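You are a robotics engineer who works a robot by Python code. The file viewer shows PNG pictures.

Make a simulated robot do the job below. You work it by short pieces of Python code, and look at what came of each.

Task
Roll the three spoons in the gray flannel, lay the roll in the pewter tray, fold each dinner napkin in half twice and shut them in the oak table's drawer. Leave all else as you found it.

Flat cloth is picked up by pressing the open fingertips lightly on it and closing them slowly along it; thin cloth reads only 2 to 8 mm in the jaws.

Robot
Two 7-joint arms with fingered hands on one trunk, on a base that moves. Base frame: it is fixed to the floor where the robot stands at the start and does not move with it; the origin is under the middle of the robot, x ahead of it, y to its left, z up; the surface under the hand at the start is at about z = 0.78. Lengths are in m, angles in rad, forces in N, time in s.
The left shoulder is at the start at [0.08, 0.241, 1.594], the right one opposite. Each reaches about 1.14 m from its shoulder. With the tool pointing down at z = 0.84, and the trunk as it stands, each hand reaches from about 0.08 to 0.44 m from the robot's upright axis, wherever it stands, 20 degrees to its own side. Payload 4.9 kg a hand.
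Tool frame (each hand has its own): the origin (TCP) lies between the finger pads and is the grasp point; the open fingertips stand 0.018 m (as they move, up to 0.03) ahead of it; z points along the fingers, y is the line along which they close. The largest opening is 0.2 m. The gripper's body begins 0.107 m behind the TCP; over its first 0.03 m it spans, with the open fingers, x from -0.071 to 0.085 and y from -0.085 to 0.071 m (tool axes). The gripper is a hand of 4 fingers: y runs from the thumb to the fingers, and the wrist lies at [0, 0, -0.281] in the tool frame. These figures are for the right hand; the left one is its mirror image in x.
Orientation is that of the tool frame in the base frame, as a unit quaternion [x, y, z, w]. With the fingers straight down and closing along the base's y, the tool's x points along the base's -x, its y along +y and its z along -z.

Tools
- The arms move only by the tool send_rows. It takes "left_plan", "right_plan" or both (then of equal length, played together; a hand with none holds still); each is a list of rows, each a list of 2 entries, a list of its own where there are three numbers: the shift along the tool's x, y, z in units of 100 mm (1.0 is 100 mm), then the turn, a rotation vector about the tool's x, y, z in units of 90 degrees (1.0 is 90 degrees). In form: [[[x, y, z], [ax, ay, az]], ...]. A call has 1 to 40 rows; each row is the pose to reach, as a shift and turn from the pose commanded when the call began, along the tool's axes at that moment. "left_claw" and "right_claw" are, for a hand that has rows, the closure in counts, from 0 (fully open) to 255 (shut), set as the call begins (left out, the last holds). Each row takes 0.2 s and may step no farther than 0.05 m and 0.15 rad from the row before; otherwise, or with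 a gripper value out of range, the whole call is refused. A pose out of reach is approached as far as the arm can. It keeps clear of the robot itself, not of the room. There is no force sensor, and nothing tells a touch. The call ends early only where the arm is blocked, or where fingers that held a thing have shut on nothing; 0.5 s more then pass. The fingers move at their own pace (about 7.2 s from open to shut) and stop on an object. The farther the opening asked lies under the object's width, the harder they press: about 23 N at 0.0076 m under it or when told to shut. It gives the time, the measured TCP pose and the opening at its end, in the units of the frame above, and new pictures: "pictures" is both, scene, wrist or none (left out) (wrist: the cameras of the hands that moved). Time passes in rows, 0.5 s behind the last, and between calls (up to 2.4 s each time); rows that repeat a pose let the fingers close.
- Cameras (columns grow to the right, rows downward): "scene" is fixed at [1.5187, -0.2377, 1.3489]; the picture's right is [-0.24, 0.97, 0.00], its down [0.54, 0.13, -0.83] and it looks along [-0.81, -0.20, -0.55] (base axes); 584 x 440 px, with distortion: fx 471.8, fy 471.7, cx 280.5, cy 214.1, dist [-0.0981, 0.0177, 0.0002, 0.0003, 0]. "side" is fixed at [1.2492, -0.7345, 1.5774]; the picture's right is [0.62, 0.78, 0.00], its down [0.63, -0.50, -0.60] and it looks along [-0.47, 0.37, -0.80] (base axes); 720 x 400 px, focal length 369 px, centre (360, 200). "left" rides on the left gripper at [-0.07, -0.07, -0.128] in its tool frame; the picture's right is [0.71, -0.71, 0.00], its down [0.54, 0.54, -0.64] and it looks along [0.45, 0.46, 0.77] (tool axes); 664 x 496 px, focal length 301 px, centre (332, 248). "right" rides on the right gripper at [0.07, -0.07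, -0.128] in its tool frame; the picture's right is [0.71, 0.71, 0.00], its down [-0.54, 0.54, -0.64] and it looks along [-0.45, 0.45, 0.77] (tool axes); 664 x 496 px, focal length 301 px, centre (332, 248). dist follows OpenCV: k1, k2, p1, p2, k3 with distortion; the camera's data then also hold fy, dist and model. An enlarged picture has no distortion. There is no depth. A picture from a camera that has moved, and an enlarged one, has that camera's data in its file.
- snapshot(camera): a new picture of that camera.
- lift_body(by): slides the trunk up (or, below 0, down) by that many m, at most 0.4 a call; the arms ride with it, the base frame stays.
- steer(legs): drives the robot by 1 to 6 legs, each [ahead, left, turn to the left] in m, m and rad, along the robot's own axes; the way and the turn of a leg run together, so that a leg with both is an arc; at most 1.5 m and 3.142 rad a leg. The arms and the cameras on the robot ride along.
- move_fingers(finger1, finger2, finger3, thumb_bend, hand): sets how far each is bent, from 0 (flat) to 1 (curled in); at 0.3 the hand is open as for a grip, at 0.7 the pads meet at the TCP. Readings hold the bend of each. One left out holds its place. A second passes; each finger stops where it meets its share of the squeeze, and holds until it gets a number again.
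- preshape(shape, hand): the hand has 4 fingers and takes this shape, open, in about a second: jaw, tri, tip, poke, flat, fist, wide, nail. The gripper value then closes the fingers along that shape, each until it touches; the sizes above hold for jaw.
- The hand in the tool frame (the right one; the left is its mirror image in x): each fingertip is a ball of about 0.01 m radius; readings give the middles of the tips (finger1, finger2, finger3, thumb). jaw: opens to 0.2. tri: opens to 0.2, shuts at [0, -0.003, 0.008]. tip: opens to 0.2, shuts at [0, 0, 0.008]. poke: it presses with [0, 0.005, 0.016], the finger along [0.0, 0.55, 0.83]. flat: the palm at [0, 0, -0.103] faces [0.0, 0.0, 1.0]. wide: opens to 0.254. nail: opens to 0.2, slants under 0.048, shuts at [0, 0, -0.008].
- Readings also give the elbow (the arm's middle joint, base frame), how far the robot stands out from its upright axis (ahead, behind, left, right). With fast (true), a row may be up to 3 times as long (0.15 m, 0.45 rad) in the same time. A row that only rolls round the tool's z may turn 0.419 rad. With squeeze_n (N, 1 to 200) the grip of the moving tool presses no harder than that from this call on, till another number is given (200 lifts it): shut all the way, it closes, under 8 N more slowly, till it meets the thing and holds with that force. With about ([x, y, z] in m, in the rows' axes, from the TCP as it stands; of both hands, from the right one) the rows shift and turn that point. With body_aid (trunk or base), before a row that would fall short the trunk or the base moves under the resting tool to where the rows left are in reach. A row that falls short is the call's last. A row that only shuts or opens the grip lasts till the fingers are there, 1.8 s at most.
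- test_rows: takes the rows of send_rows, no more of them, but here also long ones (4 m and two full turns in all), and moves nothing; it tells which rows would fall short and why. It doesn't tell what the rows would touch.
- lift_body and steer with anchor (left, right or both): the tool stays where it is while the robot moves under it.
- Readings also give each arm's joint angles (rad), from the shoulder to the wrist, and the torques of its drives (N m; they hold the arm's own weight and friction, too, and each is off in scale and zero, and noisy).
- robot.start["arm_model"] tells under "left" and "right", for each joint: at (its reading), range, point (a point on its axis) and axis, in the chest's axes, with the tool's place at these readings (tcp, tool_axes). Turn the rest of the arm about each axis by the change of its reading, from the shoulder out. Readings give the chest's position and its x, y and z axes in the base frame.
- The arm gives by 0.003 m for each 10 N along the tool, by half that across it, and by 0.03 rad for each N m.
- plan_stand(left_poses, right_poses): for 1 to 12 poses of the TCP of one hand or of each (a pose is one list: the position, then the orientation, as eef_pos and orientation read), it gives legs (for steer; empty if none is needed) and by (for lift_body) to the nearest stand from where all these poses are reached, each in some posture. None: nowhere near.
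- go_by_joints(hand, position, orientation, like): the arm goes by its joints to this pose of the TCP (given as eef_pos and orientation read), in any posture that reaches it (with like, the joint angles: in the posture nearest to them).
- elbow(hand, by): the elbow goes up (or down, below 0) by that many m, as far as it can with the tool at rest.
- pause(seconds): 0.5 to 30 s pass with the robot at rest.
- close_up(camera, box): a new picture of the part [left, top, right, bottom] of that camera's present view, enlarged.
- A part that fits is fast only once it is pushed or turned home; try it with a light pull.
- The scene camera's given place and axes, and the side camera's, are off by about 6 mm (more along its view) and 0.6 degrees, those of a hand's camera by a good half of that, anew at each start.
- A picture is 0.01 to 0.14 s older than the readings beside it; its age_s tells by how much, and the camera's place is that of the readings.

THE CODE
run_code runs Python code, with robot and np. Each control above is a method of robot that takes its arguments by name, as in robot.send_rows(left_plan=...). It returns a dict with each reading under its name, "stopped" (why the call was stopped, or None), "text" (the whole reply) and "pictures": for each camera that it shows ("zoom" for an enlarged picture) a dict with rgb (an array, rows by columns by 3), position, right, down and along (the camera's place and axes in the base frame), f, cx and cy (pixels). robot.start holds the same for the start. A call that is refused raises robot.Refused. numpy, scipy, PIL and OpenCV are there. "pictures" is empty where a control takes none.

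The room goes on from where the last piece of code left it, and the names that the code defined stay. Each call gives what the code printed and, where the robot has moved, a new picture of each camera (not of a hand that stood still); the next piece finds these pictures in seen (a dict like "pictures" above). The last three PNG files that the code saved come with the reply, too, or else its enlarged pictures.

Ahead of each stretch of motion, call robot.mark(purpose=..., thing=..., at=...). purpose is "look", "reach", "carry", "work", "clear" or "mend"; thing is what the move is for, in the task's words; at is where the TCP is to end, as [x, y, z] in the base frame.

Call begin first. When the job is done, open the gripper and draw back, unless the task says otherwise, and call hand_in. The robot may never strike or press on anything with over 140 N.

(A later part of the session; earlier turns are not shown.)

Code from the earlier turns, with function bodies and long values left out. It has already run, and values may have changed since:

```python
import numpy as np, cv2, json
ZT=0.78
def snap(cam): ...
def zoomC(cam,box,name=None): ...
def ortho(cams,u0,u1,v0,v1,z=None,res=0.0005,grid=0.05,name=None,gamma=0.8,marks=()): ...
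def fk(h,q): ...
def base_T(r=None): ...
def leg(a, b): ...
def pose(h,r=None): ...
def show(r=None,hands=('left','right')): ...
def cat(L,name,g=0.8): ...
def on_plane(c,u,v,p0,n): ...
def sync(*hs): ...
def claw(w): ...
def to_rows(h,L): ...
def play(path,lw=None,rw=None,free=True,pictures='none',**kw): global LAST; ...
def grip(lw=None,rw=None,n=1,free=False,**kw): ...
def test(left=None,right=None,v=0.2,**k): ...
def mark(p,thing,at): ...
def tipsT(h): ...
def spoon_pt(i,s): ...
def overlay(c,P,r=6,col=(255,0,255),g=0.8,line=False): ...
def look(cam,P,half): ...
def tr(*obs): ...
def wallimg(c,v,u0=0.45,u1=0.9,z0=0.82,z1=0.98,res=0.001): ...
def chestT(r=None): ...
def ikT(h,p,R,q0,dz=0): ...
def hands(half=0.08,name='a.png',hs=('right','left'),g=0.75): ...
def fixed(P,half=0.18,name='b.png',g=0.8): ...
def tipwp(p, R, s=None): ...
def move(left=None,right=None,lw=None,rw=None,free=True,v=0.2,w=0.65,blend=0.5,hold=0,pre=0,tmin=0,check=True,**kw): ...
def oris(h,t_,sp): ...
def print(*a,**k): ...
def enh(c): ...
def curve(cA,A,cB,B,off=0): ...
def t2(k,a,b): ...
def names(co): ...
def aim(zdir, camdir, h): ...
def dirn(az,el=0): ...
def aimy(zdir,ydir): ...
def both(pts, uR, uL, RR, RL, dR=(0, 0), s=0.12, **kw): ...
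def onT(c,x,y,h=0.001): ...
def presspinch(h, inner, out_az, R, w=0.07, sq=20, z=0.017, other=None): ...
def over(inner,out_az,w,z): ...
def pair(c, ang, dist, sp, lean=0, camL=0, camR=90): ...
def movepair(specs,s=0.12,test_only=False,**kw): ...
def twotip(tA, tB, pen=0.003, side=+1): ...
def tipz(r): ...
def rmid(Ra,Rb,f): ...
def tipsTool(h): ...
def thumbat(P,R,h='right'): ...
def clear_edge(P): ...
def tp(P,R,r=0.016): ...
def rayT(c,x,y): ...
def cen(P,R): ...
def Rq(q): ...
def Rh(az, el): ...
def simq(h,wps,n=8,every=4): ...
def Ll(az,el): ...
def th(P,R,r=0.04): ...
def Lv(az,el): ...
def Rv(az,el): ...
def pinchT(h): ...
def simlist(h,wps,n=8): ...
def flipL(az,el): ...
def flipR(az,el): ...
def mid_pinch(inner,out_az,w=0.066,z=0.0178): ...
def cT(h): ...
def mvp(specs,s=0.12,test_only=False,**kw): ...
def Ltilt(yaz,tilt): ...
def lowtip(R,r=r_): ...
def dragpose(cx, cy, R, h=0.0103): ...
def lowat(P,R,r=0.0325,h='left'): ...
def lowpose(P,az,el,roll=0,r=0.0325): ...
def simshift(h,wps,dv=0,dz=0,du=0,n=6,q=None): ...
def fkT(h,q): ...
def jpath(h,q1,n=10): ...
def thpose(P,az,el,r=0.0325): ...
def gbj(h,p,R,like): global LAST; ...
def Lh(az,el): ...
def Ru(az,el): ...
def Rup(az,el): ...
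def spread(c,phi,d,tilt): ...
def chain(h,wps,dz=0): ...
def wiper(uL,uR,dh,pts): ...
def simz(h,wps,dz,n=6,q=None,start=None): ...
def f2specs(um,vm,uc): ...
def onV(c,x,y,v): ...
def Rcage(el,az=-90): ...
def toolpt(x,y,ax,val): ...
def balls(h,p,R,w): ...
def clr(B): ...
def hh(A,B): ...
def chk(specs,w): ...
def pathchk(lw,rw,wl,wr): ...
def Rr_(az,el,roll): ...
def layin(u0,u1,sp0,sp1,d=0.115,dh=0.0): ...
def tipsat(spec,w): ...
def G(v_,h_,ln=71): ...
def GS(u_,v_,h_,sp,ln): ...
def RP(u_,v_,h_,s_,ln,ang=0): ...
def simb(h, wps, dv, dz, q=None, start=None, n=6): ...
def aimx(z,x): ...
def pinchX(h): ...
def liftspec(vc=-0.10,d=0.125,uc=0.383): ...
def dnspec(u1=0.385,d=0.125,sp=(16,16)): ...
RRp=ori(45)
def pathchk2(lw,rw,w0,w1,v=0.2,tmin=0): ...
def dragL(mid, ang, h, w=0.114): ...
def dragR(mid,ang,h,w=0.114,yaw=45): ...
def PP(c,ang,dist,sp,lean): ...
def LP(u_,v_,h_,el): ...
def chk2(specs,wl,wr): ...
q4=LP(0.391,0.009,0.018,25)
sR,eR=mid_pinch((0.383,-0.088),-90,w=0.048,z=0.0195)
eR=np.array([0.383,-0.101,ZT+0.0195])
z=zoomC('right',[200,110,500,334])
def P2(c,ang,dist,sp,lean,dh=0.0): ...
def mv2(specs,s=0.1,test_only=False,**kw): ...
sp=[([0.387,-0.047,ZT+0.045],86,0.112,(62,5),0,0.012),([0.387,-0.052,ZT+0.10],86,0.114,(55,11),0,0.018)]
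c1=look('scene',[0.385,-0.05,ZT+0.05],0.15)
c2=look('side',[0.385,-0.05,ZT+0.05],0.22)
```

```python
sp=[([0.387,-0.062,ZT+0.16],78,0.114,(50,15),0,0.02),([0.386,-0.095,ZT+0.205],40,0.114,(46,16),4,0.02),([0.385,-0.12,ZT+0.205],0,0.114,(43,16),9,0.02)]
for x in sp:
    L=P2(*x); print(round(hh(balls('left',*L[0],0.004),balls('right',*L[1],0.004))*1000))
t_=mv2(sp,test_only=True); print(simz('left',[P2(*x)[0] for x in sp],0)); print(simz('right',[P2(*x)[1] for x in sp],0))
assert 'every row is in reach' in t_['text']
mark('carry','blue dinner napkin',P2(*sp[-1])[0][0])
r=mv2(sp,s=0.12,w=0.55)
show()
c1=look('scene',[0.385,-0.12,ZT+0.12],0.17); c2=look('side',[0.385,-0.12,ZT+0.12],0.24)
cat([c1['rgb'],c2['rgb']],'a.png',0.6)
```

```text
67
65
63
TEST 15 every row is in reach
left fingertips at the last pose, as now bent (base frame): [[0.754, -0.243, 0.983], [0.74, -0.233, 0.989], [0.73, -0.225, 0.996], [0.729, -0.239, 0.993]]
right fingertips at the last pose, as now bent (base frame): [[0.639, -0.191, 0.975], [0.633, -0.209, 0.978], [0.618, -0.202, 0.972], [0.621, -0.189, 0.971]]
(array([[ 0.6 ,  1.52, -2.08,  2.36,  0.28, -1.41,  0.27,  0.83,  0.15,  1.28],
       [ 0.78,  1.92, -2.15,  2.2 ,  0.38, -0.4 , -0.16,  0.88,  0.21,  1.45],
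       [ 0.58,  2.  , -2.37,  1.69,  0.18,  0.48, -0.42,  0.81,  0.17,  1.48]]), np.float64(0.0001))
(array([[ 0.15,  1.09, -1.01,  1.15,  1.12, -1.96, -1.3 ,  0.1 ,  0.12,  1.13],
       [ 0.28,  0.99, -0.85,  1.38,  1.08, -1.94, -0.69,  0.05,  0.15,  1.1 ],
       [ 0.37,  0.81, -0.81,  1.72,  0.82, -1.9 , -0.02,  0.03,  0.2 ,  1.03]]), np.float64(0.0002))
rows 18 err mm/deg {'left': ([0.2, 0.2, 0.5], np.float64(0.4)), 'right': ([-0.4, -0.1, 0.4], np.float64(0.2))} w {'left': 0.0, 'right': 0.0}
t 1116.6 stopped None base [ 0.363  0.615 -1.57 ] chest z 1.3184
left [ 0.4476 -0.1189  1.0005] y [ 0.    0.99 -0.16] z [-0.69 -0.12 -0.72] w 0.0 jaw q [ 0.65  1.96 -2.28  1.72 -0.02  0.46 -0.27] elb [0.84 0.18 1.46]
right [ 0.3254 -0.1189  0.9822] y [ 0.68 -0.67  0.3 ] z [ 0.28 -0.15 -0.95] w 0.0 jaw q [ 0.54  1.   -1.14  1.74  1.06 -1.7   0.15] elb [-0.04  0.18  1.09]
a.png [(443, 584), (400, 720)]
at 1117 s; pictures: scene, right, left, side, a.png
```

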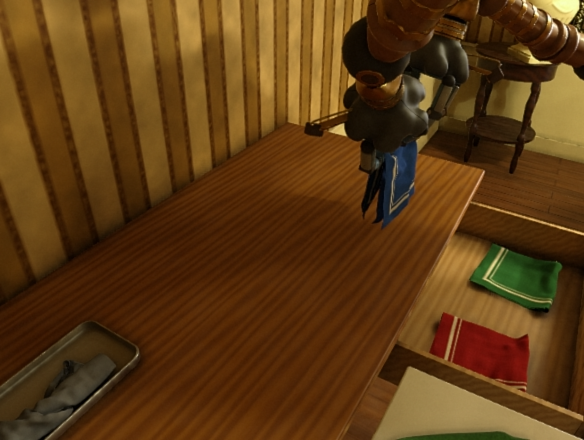

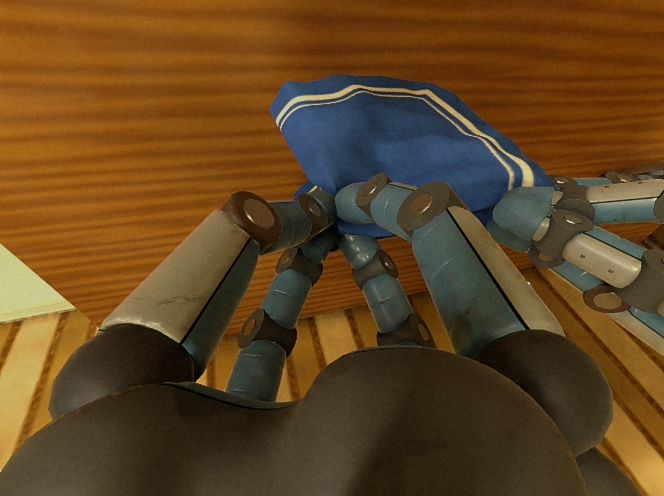

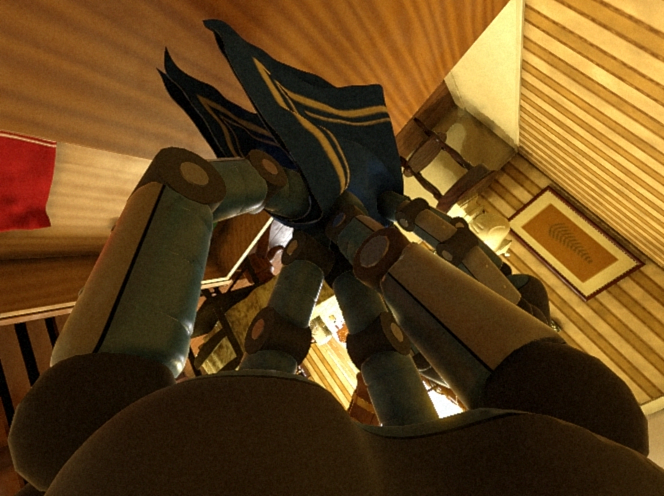

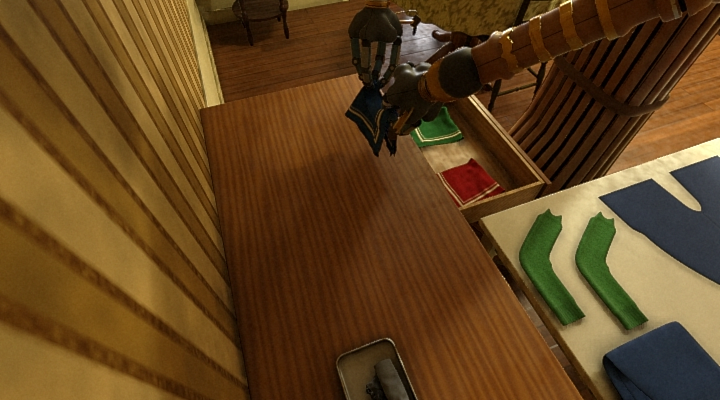

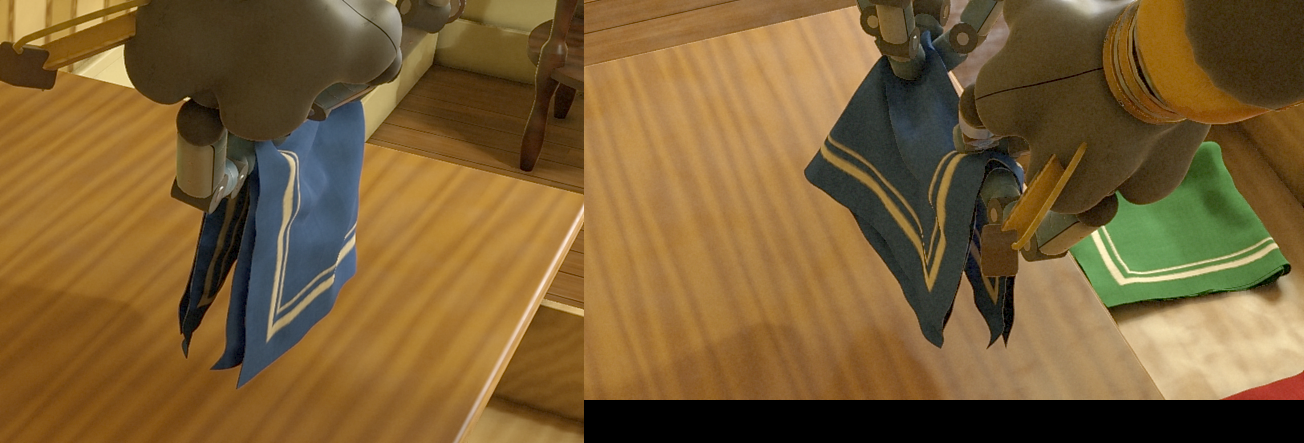

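```python
cl=snap('left'); cr=snap('right')
print('near outer');tr((c1,238,388),(c2,1007-584,347)); print('near inner');tr((c1,212,368),(c2,988-584,348)); print('far');tr((c1,186,358),(c2,941-584,347))
print('E far');tr((c2,806-584,172),(cl,382,85)); print('E near'); tr((c1,356,272),(cr,288,82)); tr((c1,356,272),(cr,271,108))
print(np.round(np.array(tipsT('left'))-[0,0,ZT],4)); print(np.round(np.array(tipsT('right'))-[0,0,ZT],4))
c3=look('scene',[0.385,0.12,ZT-0.1],0.25); c4=look('side',[0.385,0.12,ZT-0.1],0.33)
ortho([c4],0.12,0.66,-0.05,0.3,z=ZT-0.107,res=0.0008,name='a.png',gamma=0.7);ortho([c3],0.12,0.66,-0.05,0.3,z=ZT-0.107,res=0.0008,name='b.png',gamma=0.7);
```

```text
near outer
[ 0.4712 -0.1072  0.0567] err 0.6
near inner
[ 0.475  -0.1232  0.0665] err 0.1
far
[ 0.4528 -0.1473  0.0529] err 0.7
E far
[ 0.3174 -0.1954  0.1085] err 1.5
E near
[ 0.327  -0.0898  0.0677] err 1.4
[ 0.3123 -0.1011  0.0629] err 10.0
[[ 0.4649 -0.1251  0.2041]
 [ 0.4471 -0.1181  0.209 ]
 [ 0.4356 -0.1141  0.2169]
 [ 0.4397 -0.1282  0.2146]]
[[ 0.3392 -0.1101  0.1963]
 [ 0.3386 -0.1298  0.1997]
 [ 0.3229 -0.1281  0.193 ]
 [ 0.3222 -0.1142  0.1915]]
at 1117 s; pictures: a.png, b.png
```

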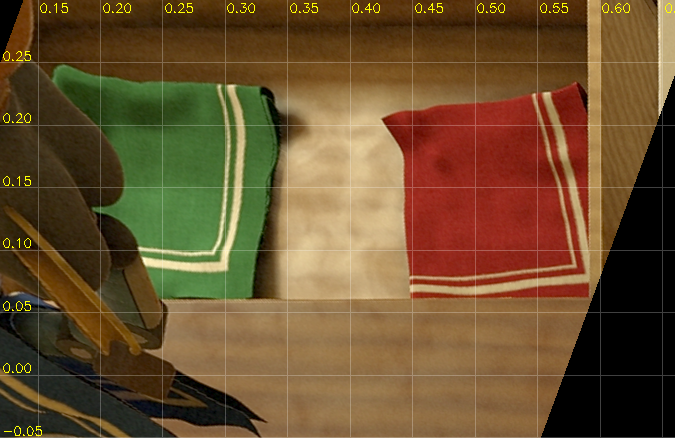

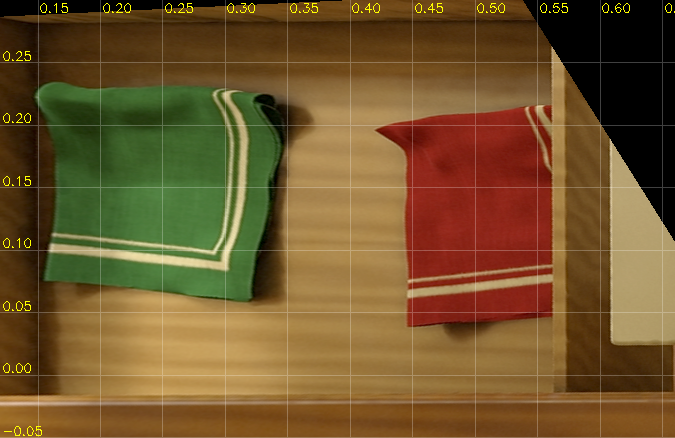

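```python
dn=[([0.381,v_,ZT+h_],0,0.114,(43,16),ln,dh) for v_,h_,ln,dh in [(0.085,0.15,9,0.02),(0.085,0.085,9,0.02),(0.03,0.052,9,0.02)]]
tl=[([0.381,v_,ZT+h_],0,0.114,(43,16),ln,dh) for v_,h_,ln,dh in [(0.06,0.026,11,0.02),(0.103,0.001,13,0.018),(0.145,-0.036,14,0.016),(0.172,-0.063,15,0.012),(0.184,-0.075,15,0.01)]]
def chk3(specs,wl,wr,dl=(0,0,0),dr=(0,0,0)):
    for x in specs:
        L=P2(*x); A=balls('left',L[0][0]+dl,L[0][1],wl); B=balls('right',L[1][0]+dr,L[1][1],wr)
        f_=lambda d:{k:round(v*1000) for k,v in d.items() if v<0.03}
        print(np.round(np.array(x[0])-[0,0,ZT],3),x[3],x[4],'L',f_(clr(A)),'R',f_(clr(B)),'hh',round(hh(A,B)*1000))
chk3(dn+tl,0.006,0.006); chk3(tl[-1:],0.03,0.03); chk3(tl[-1:],0.03,0.03,dl=(0.025,0,0.015))
A=balls('left',*P2(*tl[-1])[0],0.006); d=[clr(A[i:i+1])['front'] for i in range(len(A))]; print(np.argmin(d),np.round(A[np.argmin(d)],3))
for h,i in (('left',0),('right',1)):
    p,R=pose(h); print(simb(h,[P2(*x)[i] for x in dn+tl],0.165,0,start=(p+[0,0.165,0],R)))
```

```text
[0.381 0.085 0.15 ] (43, 16) 9 L {} R {} hh 62
[0.381 0.085 0.085] (43, 16) 9 L {} R {} hh 62
[0.381 0.03  0.052] (43, 16) 9 L {} R {} hh 62
[0.381 0.06  0.026] (43, 16) 11 L {} R {} hh 61
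[0.381 0.103 0.001] (43, 16) 13 L {} R {} hh 62
[ 0.381  0.145 -0.036] (43, 16) 14 L {} R {} hh 62
[ 0.381  0.172 -0.063] (43, 16) 15 L {} R {'floor': 29} hh 62
[ 0.381  0.184 -0.075] (43, 16) 15 L {'front': 17, 'floor': 24} R {'floor': 18} hh 62
[ 0.381  0.184 -0.075] (43, 16) 15 L {'front': 13, 'floor': 17} R {'front': 25, 'floor': 14} hh 52
[ 0.381  0.184 -0.075] (43, 16) 15 L {'front': 13} R {'front': 25, 'floor': 14} hh 73
14 [ 0.498  0.255 -0.023  0.016]
(array([[ 0.65,  1.89, -2.32,  1.78, -0.05,  0.35, -0.31,  0.85,  0.17,  1.43],
       [ 0.63,  1.76, -2.36,  1.71, -0.08,  0.32, -0.36,  0.85,  0.16,  1.37],
       [ 0.56,  1.67, -2.36,  1.49, -0.08,  0.43, -0.37,  0.82,  0.14,  1.33],
       [ 0.6 ,  1.63, -2.36,  1.57, -0.11,  0.33, -0.42,  0.84,  0.15,  1.31],
       [ 0.66,  1.59, -2.38,  1.68, -0.15,  0.2 , -0.48,  0.86,  0.16,  1.29],
       [ 0.7 ,  1.51, -2.4 ,  1.74, -0.19,  0.11, -0.53,  0.88,  0.18,  1.26],
       [ 0.74,  1.45, -2.43,  1.76, -0.23,  0.05, -0.57,  0.88,  0.19,  1.23],
       [ 0.75,  1.42, -2.44,  1.76, -0.24,  0.04, -0.59,  0.89,  0.2 ,  1.22]]), np.float64(0.0005))
(array([[ 0.62,  0.9 , -1.23,  1.82,  0.98, -1.67,  0.15, -0.05,  0.22,  1.05],
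       [ 0.65,  0.82, -1.31,  1.77,  0.9 , -1.58,  0.09, -0.05,  0.24,  1.02],
       [ 0.57,  0.86, -1.27,  1.56,  0.92, -1.48, -0.  , -0.03,  0.22,  1.04],
       [ 0.64,  0.78, -1.34,  1.65,  0.83, -1.45,  0.01, -0.04,  0.25,  1.01],
       [ 0.76,  0.69, -1.44,  1.77,  0.73, -1.45,  0.03, -0.04,  0.29,  0.98],
       [ 0.89,  0.6 , -1.57,  1.84,  0.63, -1.42,  0.02, -0.05,  0.34,  0.95],
       [ 1.  ,  0.55, -1.69,  1.87,  0.56, -1.38,  0.01, -0.05,  0.37,  0.94],
       [ 1.05,  0.54, -1.74,  1.88,  0.54, -1.37,  0.01, -0.05,  0.38,  0.93]]), np.float64(0.0005))
at 1117 s; pictures: none, as the robot has not moved
```

```python
mark('carry','blue dinner napkin: into the drawer',P2(*tl[-1])[0][0])
LAST=robot.steer(legs=[leg(base_T(),(0.363,0.78,-np.pi/2))]); sync(); show()
t_=mv2(dn,test_only=True); assert 'every row is in reach' in t_['text']
r=mv2(dn,s=0.09)
show()
c1=look('scene',[0.385,0.05,ZT-0.03],0.17); c2=look('side',[0.385,0.08,ZT-0.05],0.24)
cat([c1['rgb'],c2['rgb']],'a.png',0.6)
```

```text
t 1119.4 stopped None base [ 0.36   0.776 -1.566] chest z 1.3184
left [0.4477 0.0466 1.0004] y [-0.    0.99 -0.16] z [-0.69 -0.12 -0.72] w 0.0 jaw q [ 0.65  1.96 -2.28  1.72 -0.02  0.45 -0.27] elb [0.84 0.34 1.46]
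right [0.3257 0.0463 0.9817] y [ 0.68 -0.67  0.3 ] z [ 0.28 -0.15 -0.95] w 0.0 jaw q [ 0.54  1.   -1.14  1.74  1.06 -1.7   0.15] elb [-0.04  0.35  1.09]
TEST 8 every row is in reach
left fingertips at the last pose, as now bent (base frame): [[0.797, -0.1, 0.829], [0.783, -0.089, 0.835], [0.773, -0.082, 0.843], [0.772, -0.096, 0.84]]
right fingertips at the last pose, as now bent (base frame): [[0.683, -0.048, 0.822], [0.676, -0.066, 0.825], [0.662, -0.059, 0.819], [0.665, -0.046, 0.817]]
rows 14 err mm/deg {'left': ([-0.3, -0.1, 0.0], np.float64(0.1)), 'right': ([-0.1, -0.7, -0.2], np.float64(0.3))} w {'left': 0.0, 'right': 0.0}
t 1123.3 stopped None base [ 0.36   0.776 -1.566] chest z 1.3181
left [0.4431 0.0308 0.847 ] y [-0.    0.99 -0.16] z [-0.68 -0.12 -0.72] w 0.0 jaw q [ 0.59  1.66 -2.33  1.51 -0.18  0.42 -0.3 ] elb [0.83 0.31 1.33]
right [0.3217 0.0305 0.8286] y [ 0.68 -0.67  0.3 ] z [ 0.27 -0.15 -0.95] w 0.0 jaw q [ 0.57  0.86 -1.27  1.57  0.91 -1.48  0.  ] elb [-0.03  0.38  1.03]
a.png [(443, 584), (400, 720)]
at 1123 s; pictures: scene, right, left, side, a.png
```

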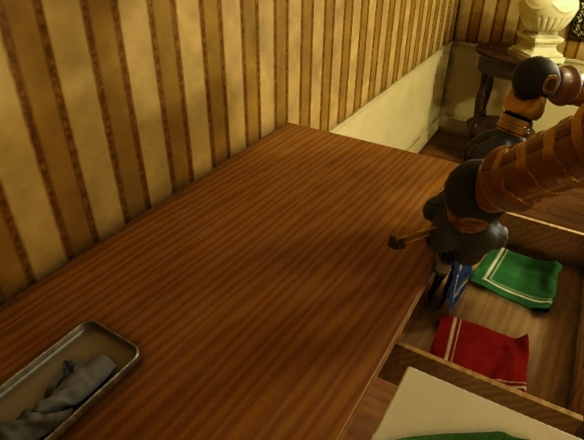

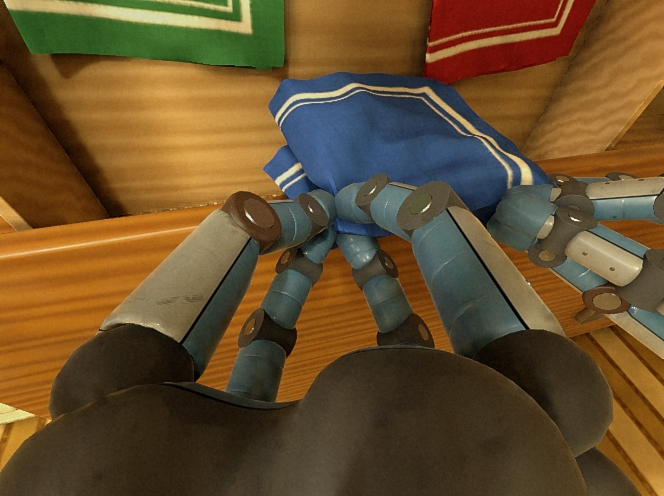

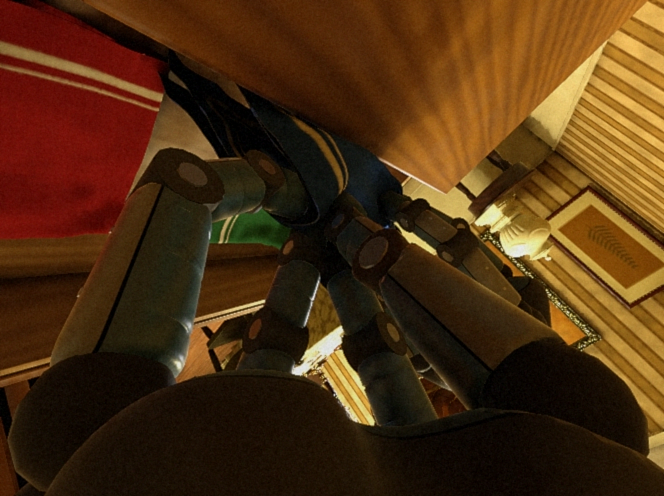

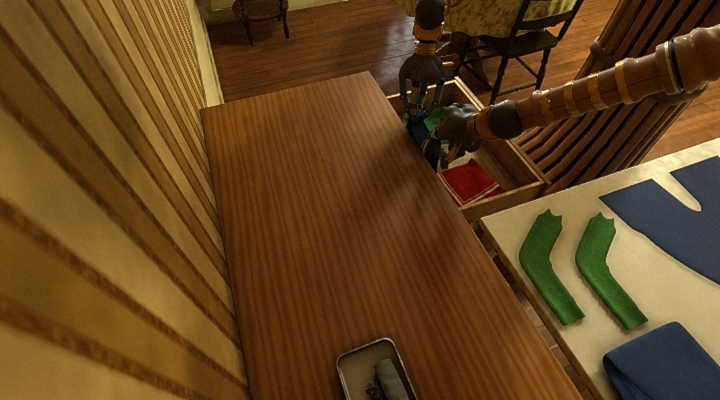

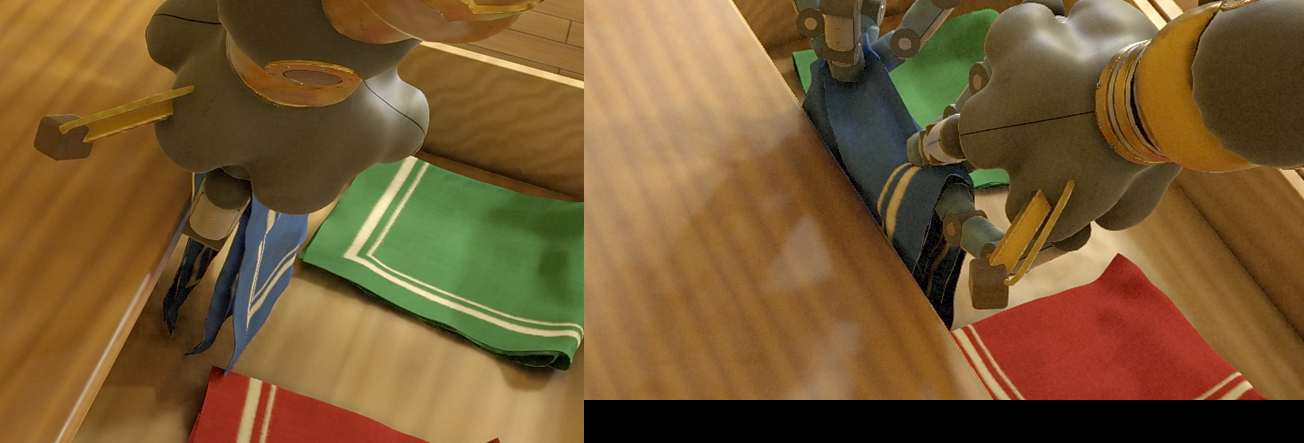

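```python
r=mv2(tl,s=0.08)
show(); print(np.round(np.array(tipsT('left'))-[0,0,ZT],4)); print(np.round(np.array(tipsT('right'))-[0,0,ZT],4))
c1=look('scene',[0.385,0.10,ZT-0.09],0.17); c2=look('side',[0.385,0.12,ZT-0.08],0.22)
cat([c1['rgb'],c2['rgb']],'a.png',0.6)
```

```text
rows 16 err mm/deg {'left': ([-0.1, 0.7, 0.4], np.float64(0.3)), 'right': ([0.3, -0.8, -0.4], np.float64(0.2))} w {'left': 0.0, 'right': 0.0}
t 1126.8 stopped None base [ 0.36   0.776 -1.566] chest z 1.3188
left [0.4434 0.1862 0.7152] y [-0.    0.97 -0.26] z [-0.69 -0.19 -0.7 ] w 0.0 jaw q [ 0.76  1.42 -2.43  1.77 -0.35  0.03 -0.49] elb [0.89 0.37 1.22]
right [0.3221 0.1851 0.7062] y [ 0.68 -0.63  0.37] z [ 0.28 -0.25 -0.93] w 0.0 jaw q [ 1.06  0.53 -1.75  1.88  0.53 -1.37  0.01] elb [-0.05  0.55  0.93]
[[ 0.4607  0.1791 -0.0822]
 [ 0.4428  0.1857 -0.0776]
 [ 0.4326  0.1915 -0.0703]
 [ 0.435   0.1772 -0.0712]]
[[ 0.336   0.1932 -0.0806]
 [ 0.3354  0.174  -0.0751]
 [ 0.3197  0.1749 -0.0819]
 [ 0.319   0.1885 -0.085 ]]
a.png [(443, 584), (400, 720)]
at 1127 s; pictures: scene, right, left, side, a.png
```

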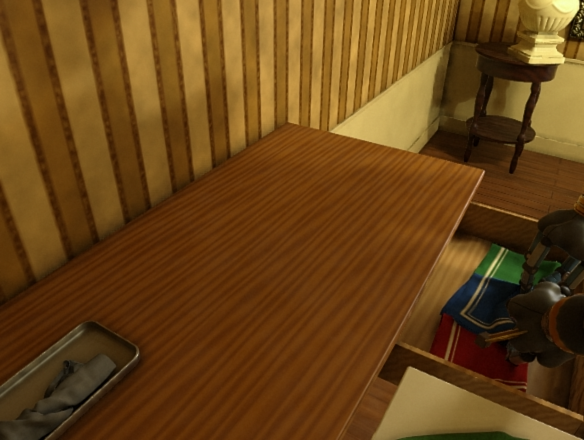

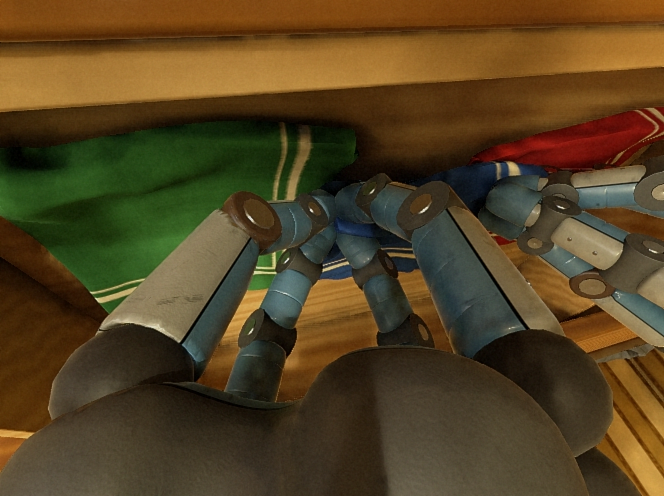

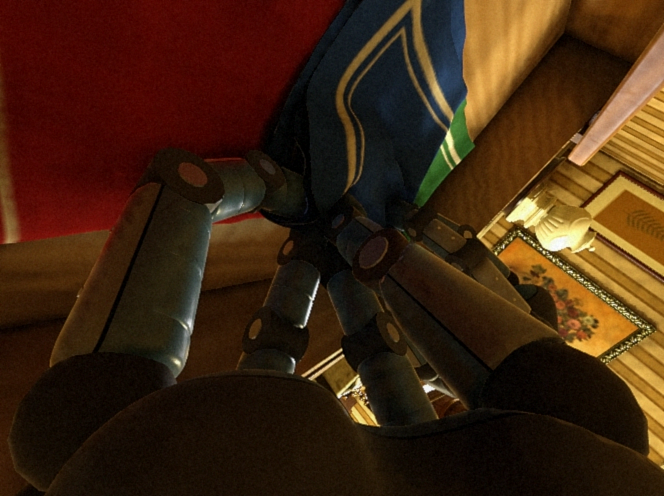

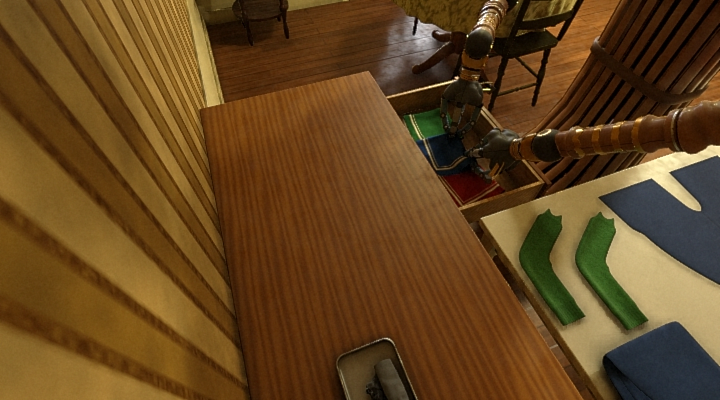

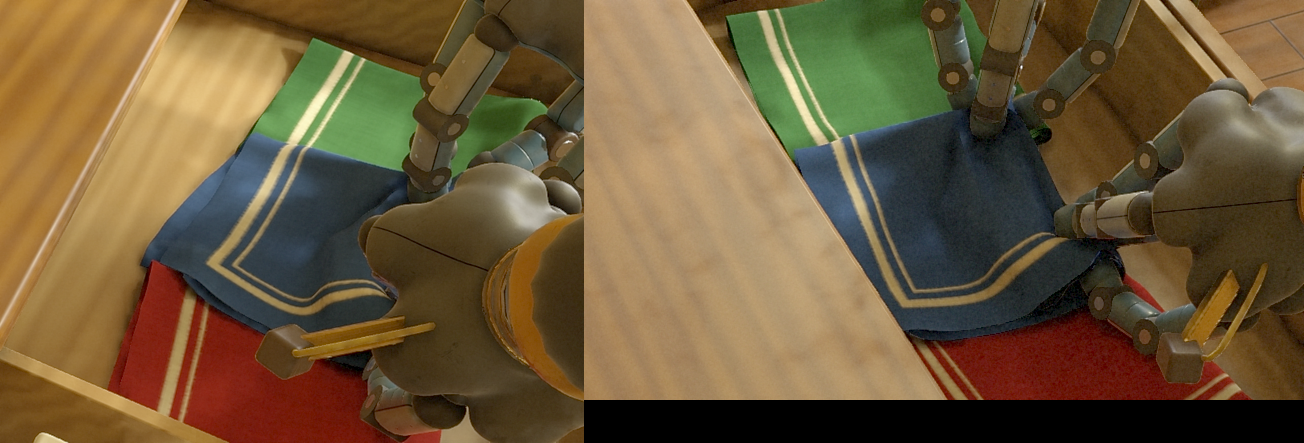

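```python
c1=look('scene',[0.44,0.05,ZT-0.105],0.075); z=zoomC('left',[250,0,520,202])
cat([c1['rgb'],z['rgb']],'a.png',0.5)
c3=look('scene',[0.385,0.10,ZT-0.1],0.17); ortho([c3],0.27,0.52,-0.02,0.22,z=ZT-0.103,res=0.0004,name='b.png',gamma=0.55);
```

```text
a.png [(443, 584), (496, 664)]
at 1127 s; pictures: a.png, b.png
```

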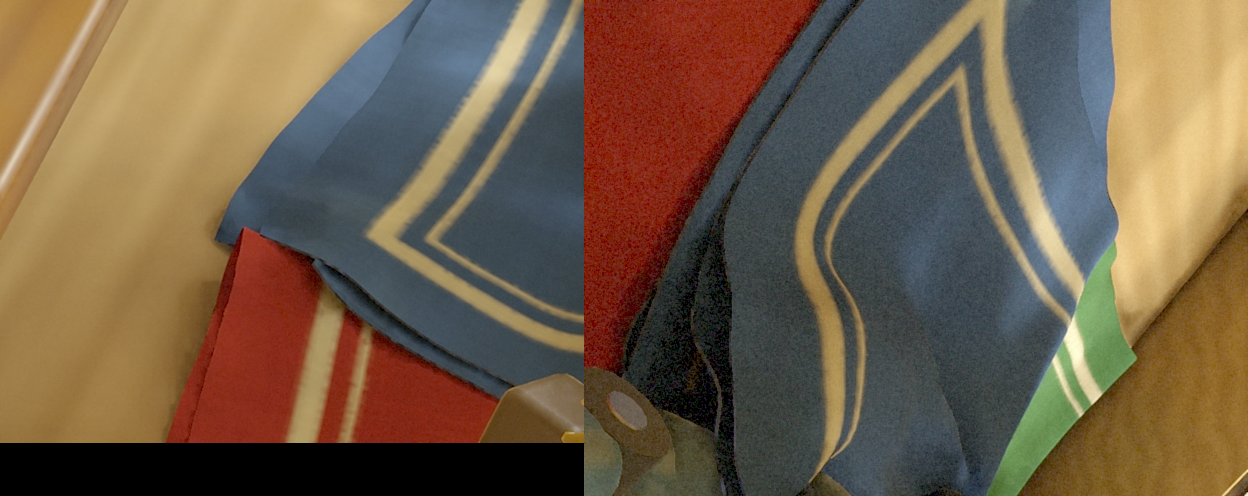

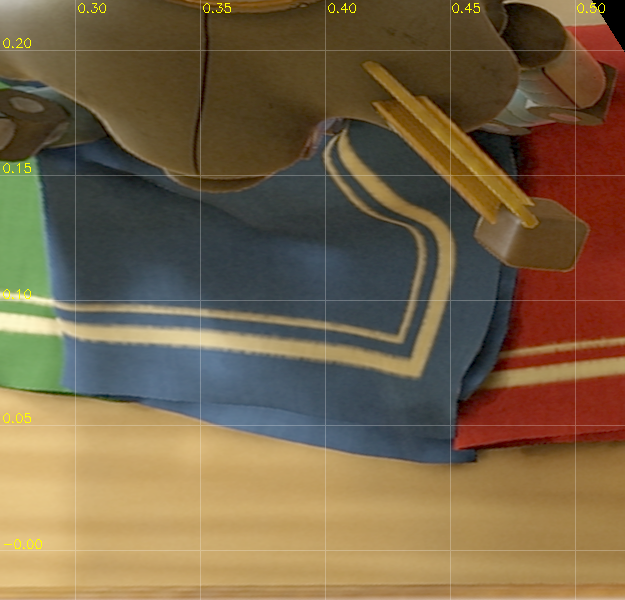

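```python
(pl,Rl),(pr,Rr)=P2(*tl[-1])
lw=[(pl+[0.02,0,0.002],Rl),(pl+[0.04,-0.002,0.008],Rl),(pl+[0.05,-0.006,0.06],Rl),(pl+[0.05,-0.006,0.10],Rl)]
rw=[(pr+[0,0.012,0.006],Rr),(pr+[-0.004,0.02,0.022],Rr),(pr+[-0.008,0.02,0.065],Rr),(pr+[-0.012,0.02,0.105],Rr)]
for a,b in zip(lw,rw):
    A=balls('left',*a,0.03); B=balls('right',*b,0.04); f_=lambda d:{k:round(v*1000) for k,v in d.items() if v<0.03}
    print(f_(clr(A)),f_(clr(B)),round(hh(A,B)*1000))
t_=test(left=lw,right=rw)
```

```text
{'w+': 24, 'front': 13, 'floor': 19} {'front': 12, 'floor': 18} 65
{'w+': 22, 'front': 15, 'floor': 25} {'front': 10} 87
{} {} 99
{} {} 103
TEST 6 every row is in reach
left fingertips at the last pose, as now bent (base frame): [[0.892, 0.024, 0.797], [0.877, 0.035, 0.801], [0.87, 0.044, 0.809], [0.866, 0.03, 0.808]]
right fingertips at the last pose, as now bent (base frame): [[0.726, 0.121, 0.803], [0.72, 0.103, 0.808], [0.705, 0.109, 0.802], [0.709, 0.122, 0.8]]
at 1127 s; pictures: scene, side
```

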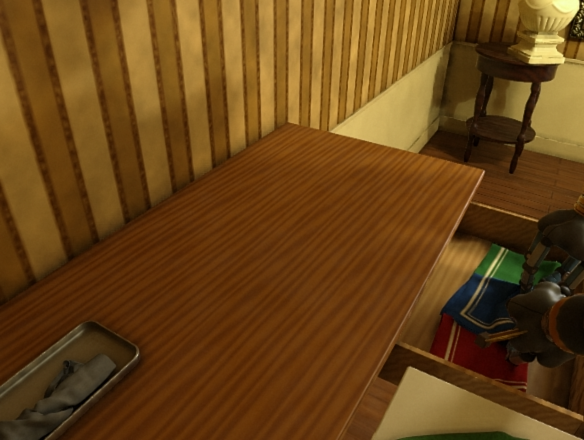

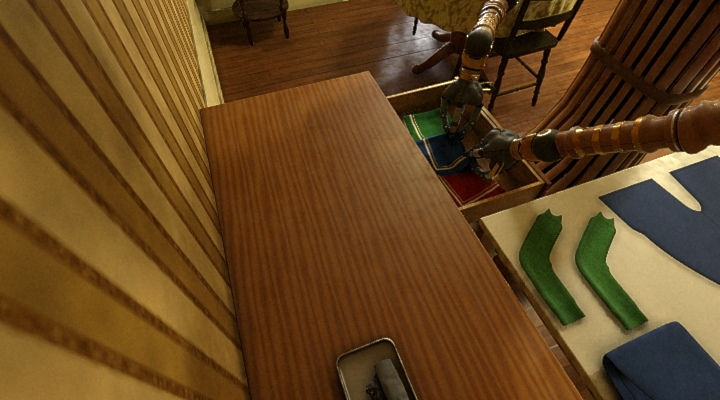

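```python
mark('clear','blue dinner napkin',lw[-1][0])
r=move(left=[(pl+[0.002,0,0.002],Rl)],lw=0.03,tmin=0.8,free=False)
r=move(left=lw[:2],v=0.05,free=False)
show()
c1=look('scene',[0.40,0.13,ZT-0.09],0.15); c2=look('side',[0.40,0.14,ZT-0.08],0.18)
cat([c1['rgb'],c2['rgb']],'a.png',0.6); z=zoomC('left',[180,0,540,269]); cat([z['rgb']],'b.png',0.5)
```

```text
rows 4 err mm/deg {'left': ([-0.6, 0.4, -0.1], np.float64(0.2))} w {'left': 0.0307}
rows 7 err mm/deg {'left': ([0.3, 0.5, 0.3], np.float64(0.2))} w {'left': 0.0307}
t 1130.3 stopped None base [ 0.36   0.776 -1.566] chest z 1.3188
left [0.4838 0.184  0.7231] y [-0.    0.97 -0.26] z [-0.68 -0.19 -0.71] w 0.0307 jaw q [ 0.84  1.44 -2.43  1.77 -0.37  0.1  -0.52] elb [0.92 0.39 1.23]
right [0.3218 0.1849 0.7066] y [ 0.68 -0.63  0.37] z [ 0.28 -0.25 -0.93] w 0.0 jaw q [ 1.06  0.53 -1.75  1.88  0.53 -1.37  0.01] elb [-0.05  0.55  0.93]
a.png [(443, 584), (400, 720)]
b.png [(496, 664)]
at 1130 s; pictures: scene, left, side, a.png, b.png
```

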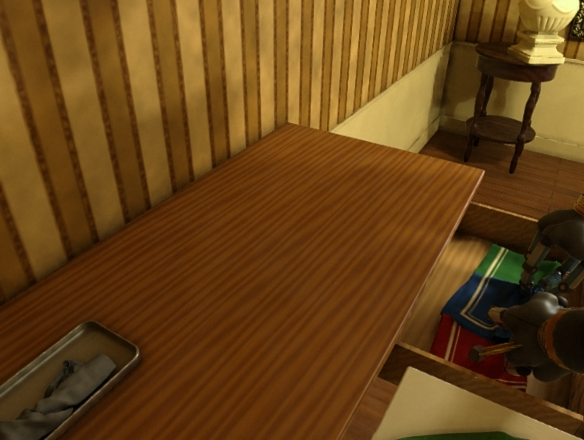

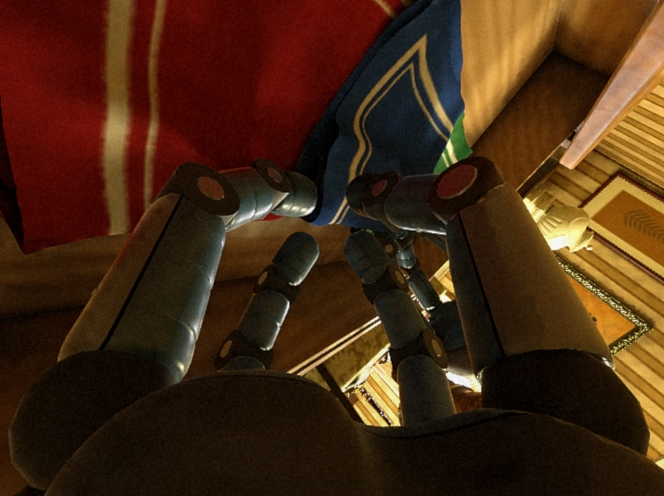

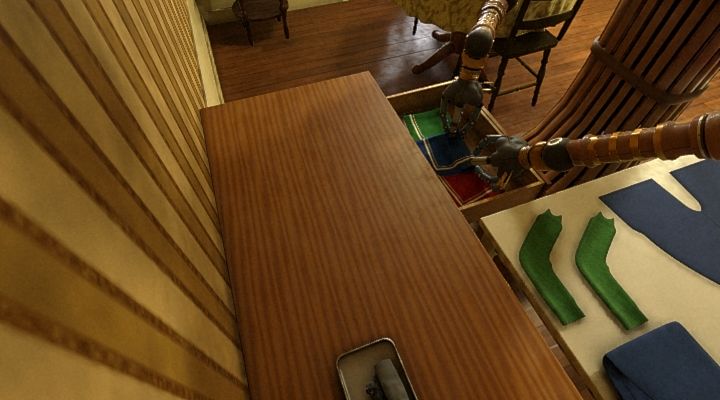

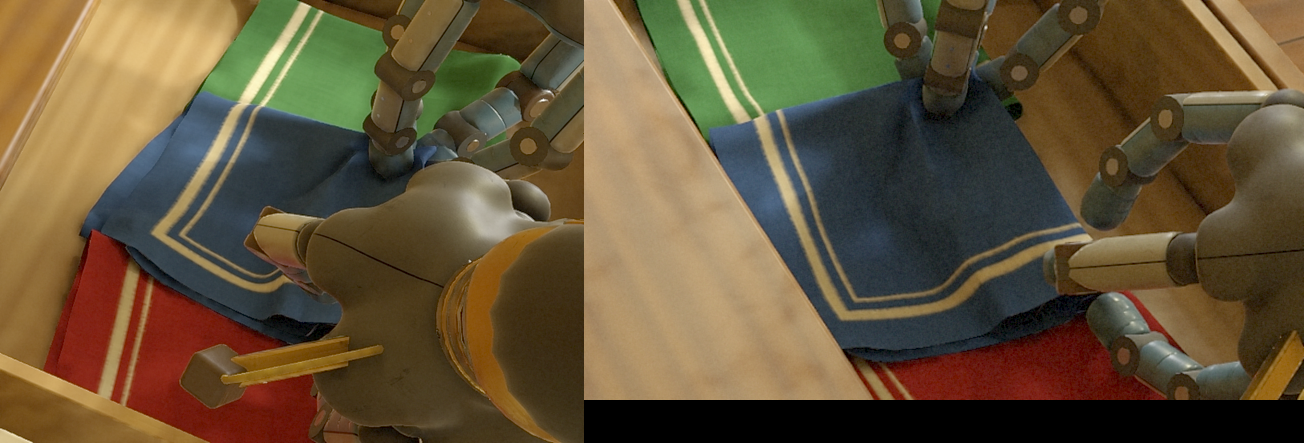

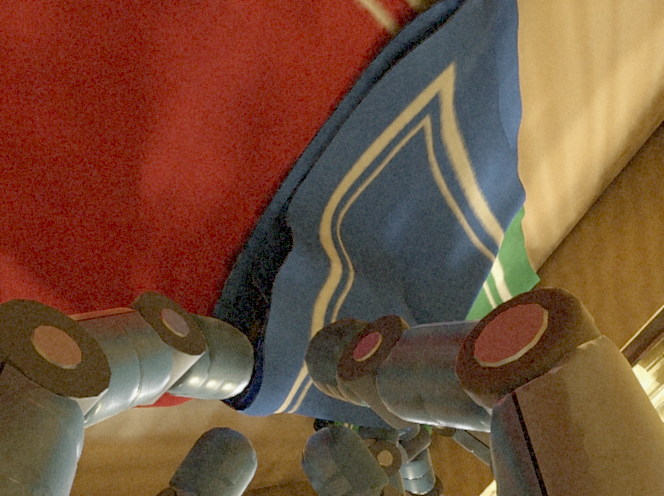

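```python
mark('clear','blue dinner napkin',rw[-1][0])
r=move(left=[lw[2]],right=[(pr+[0,0.002,0.002],Rr)],rw=0.04,tmin=1.2,free=False)
r=move(left=[(lw[2][0]+[0,0,0.01],Rl),(lw[2][0]+[0,0,0.02],Rl),lw[3]],right=rw[:3],v=0.05)
show()
c1=look('scene',[0.39,0.13,ZT-0.09],0.17); c2=look('side',[0.39,0.14,ZT-0.08],0.2)
cat([c1['rgb'],c2['rgb']],'a.png',0.6)
```

```text
rows 6 err mm/deg {'left': ([0.4, 0.8, 0.5], np.float64(0.2)), 'right': ([-0.2, -1.0, -0.4], np.float64(0.1))} w {'left': 0.0307, 'right': 0.0397}
rows 10 err mm/deg {'left': ([0.4, 0.1, 0.5], np.float64(0.2)), 'right': ([0.1, -1.0, -0.0], np.float64(0.1))} w {'left': 0.0307, 'right': 0.0397}
t 1134.3 stopped None base [ 0.36   0.776 -1.566] chest z 1.3188
left [0.4939 0.1796 0.8153] y [-0.    0.97 -0.26] z [-0.68 -0.19 -0.71] w 0.0307 jaw q [ 0.86  1.63 -2.39  1.93 -0.32  0.1  -0.45] elb [0.93 0.39 1.32]
right [0.3139 0.2049 0.7716] y [ 0.68 -0.63  0.37] z [ 0.28 -0.25 -0.93] w 0.0397 jaw q [ 1.09  0.56 -1.73  2.05  0.56 -1.51  0.06] elb [-0.06  0.55  0.94]
a.png [(443, 584), (400, 720)]
at 1134 s; pictures: scene, right, left, side, a.png
```

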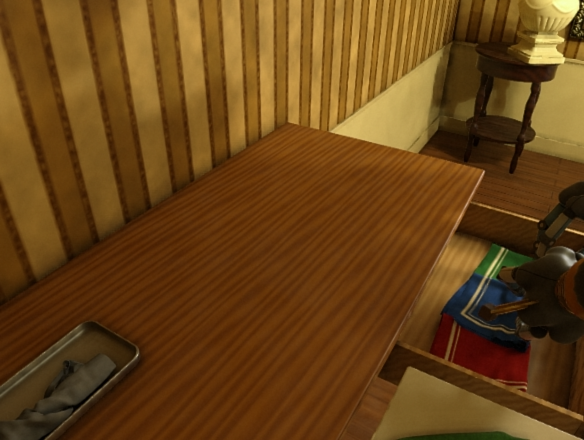

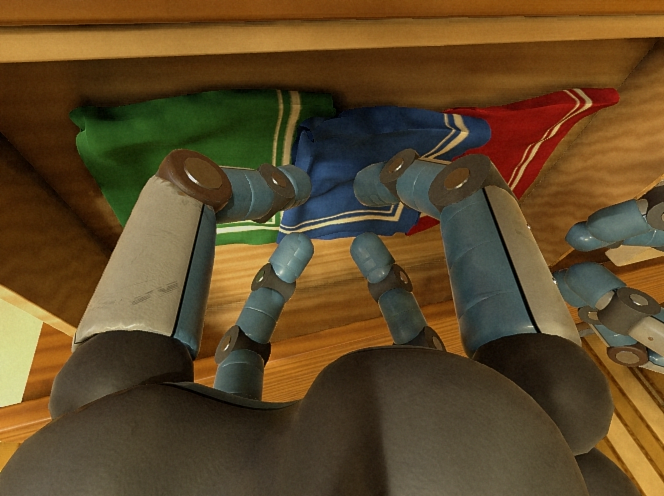

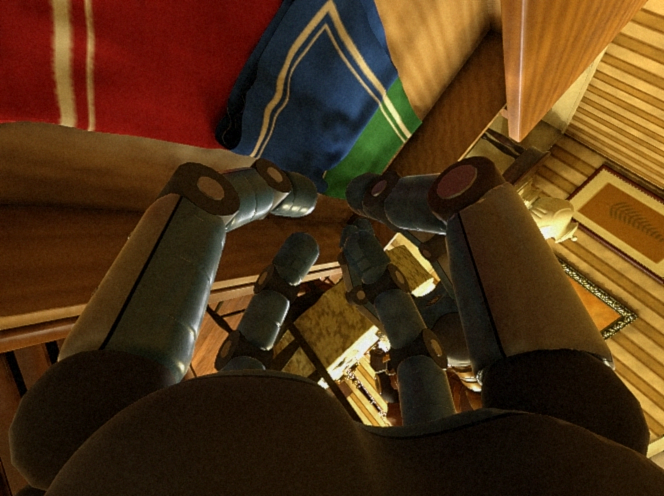

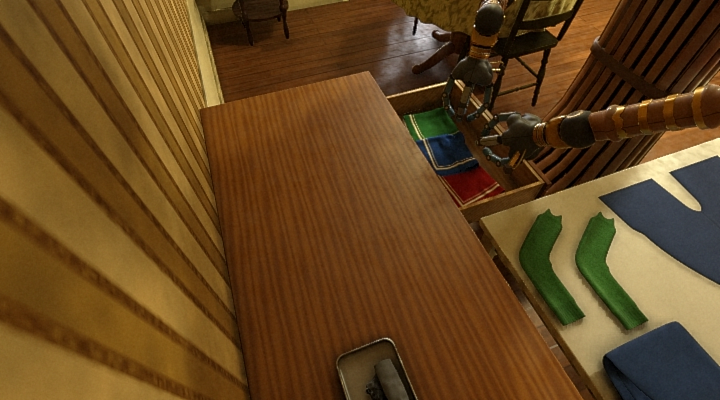

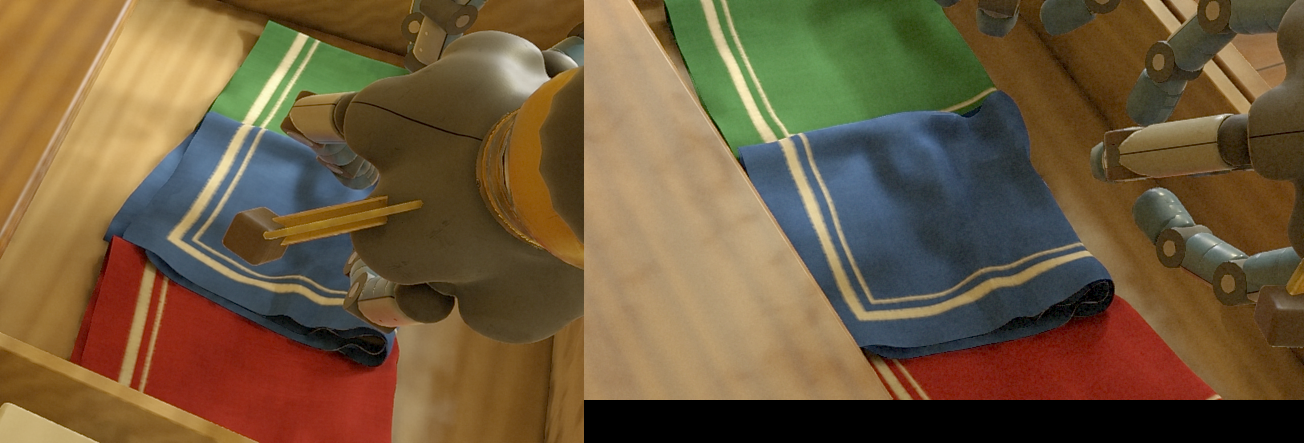

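```python
tr((c1,385,345),(c2,1112-584,283)); tr((c1,350,328),(c2,1075-584,290))
cr=snap('right'); cl=snap('left')
z=zoomC('right',[260,80,520,274]); zl=zoomC('left',[190,0,450,194]); cat([z['rgb'],zl['rgb']],'a.png',0.55)
c4=look('side',[0.385,0.13,ZT-0.1],0.33)
ortho([c4],0.12,0.66,0.0,0.3,z=ZT-0.098,res=0.0006,name='b.png',gamma=0.65)
c5=look('scene',[0.46,0.09,ZT-0.1],0.08); cat([c5['rgb']],'c.png',0.5)
```

```text
[ 0.4731  0.1985 -0.0857] err 1.2
[ 0.4681  0.1796 -0.0885] err 0.6
a.png [(496, 664), (496, 664)]
c.png [(443, 584)]
at 1134 s; pictures: a.png, b.png, c.png
```

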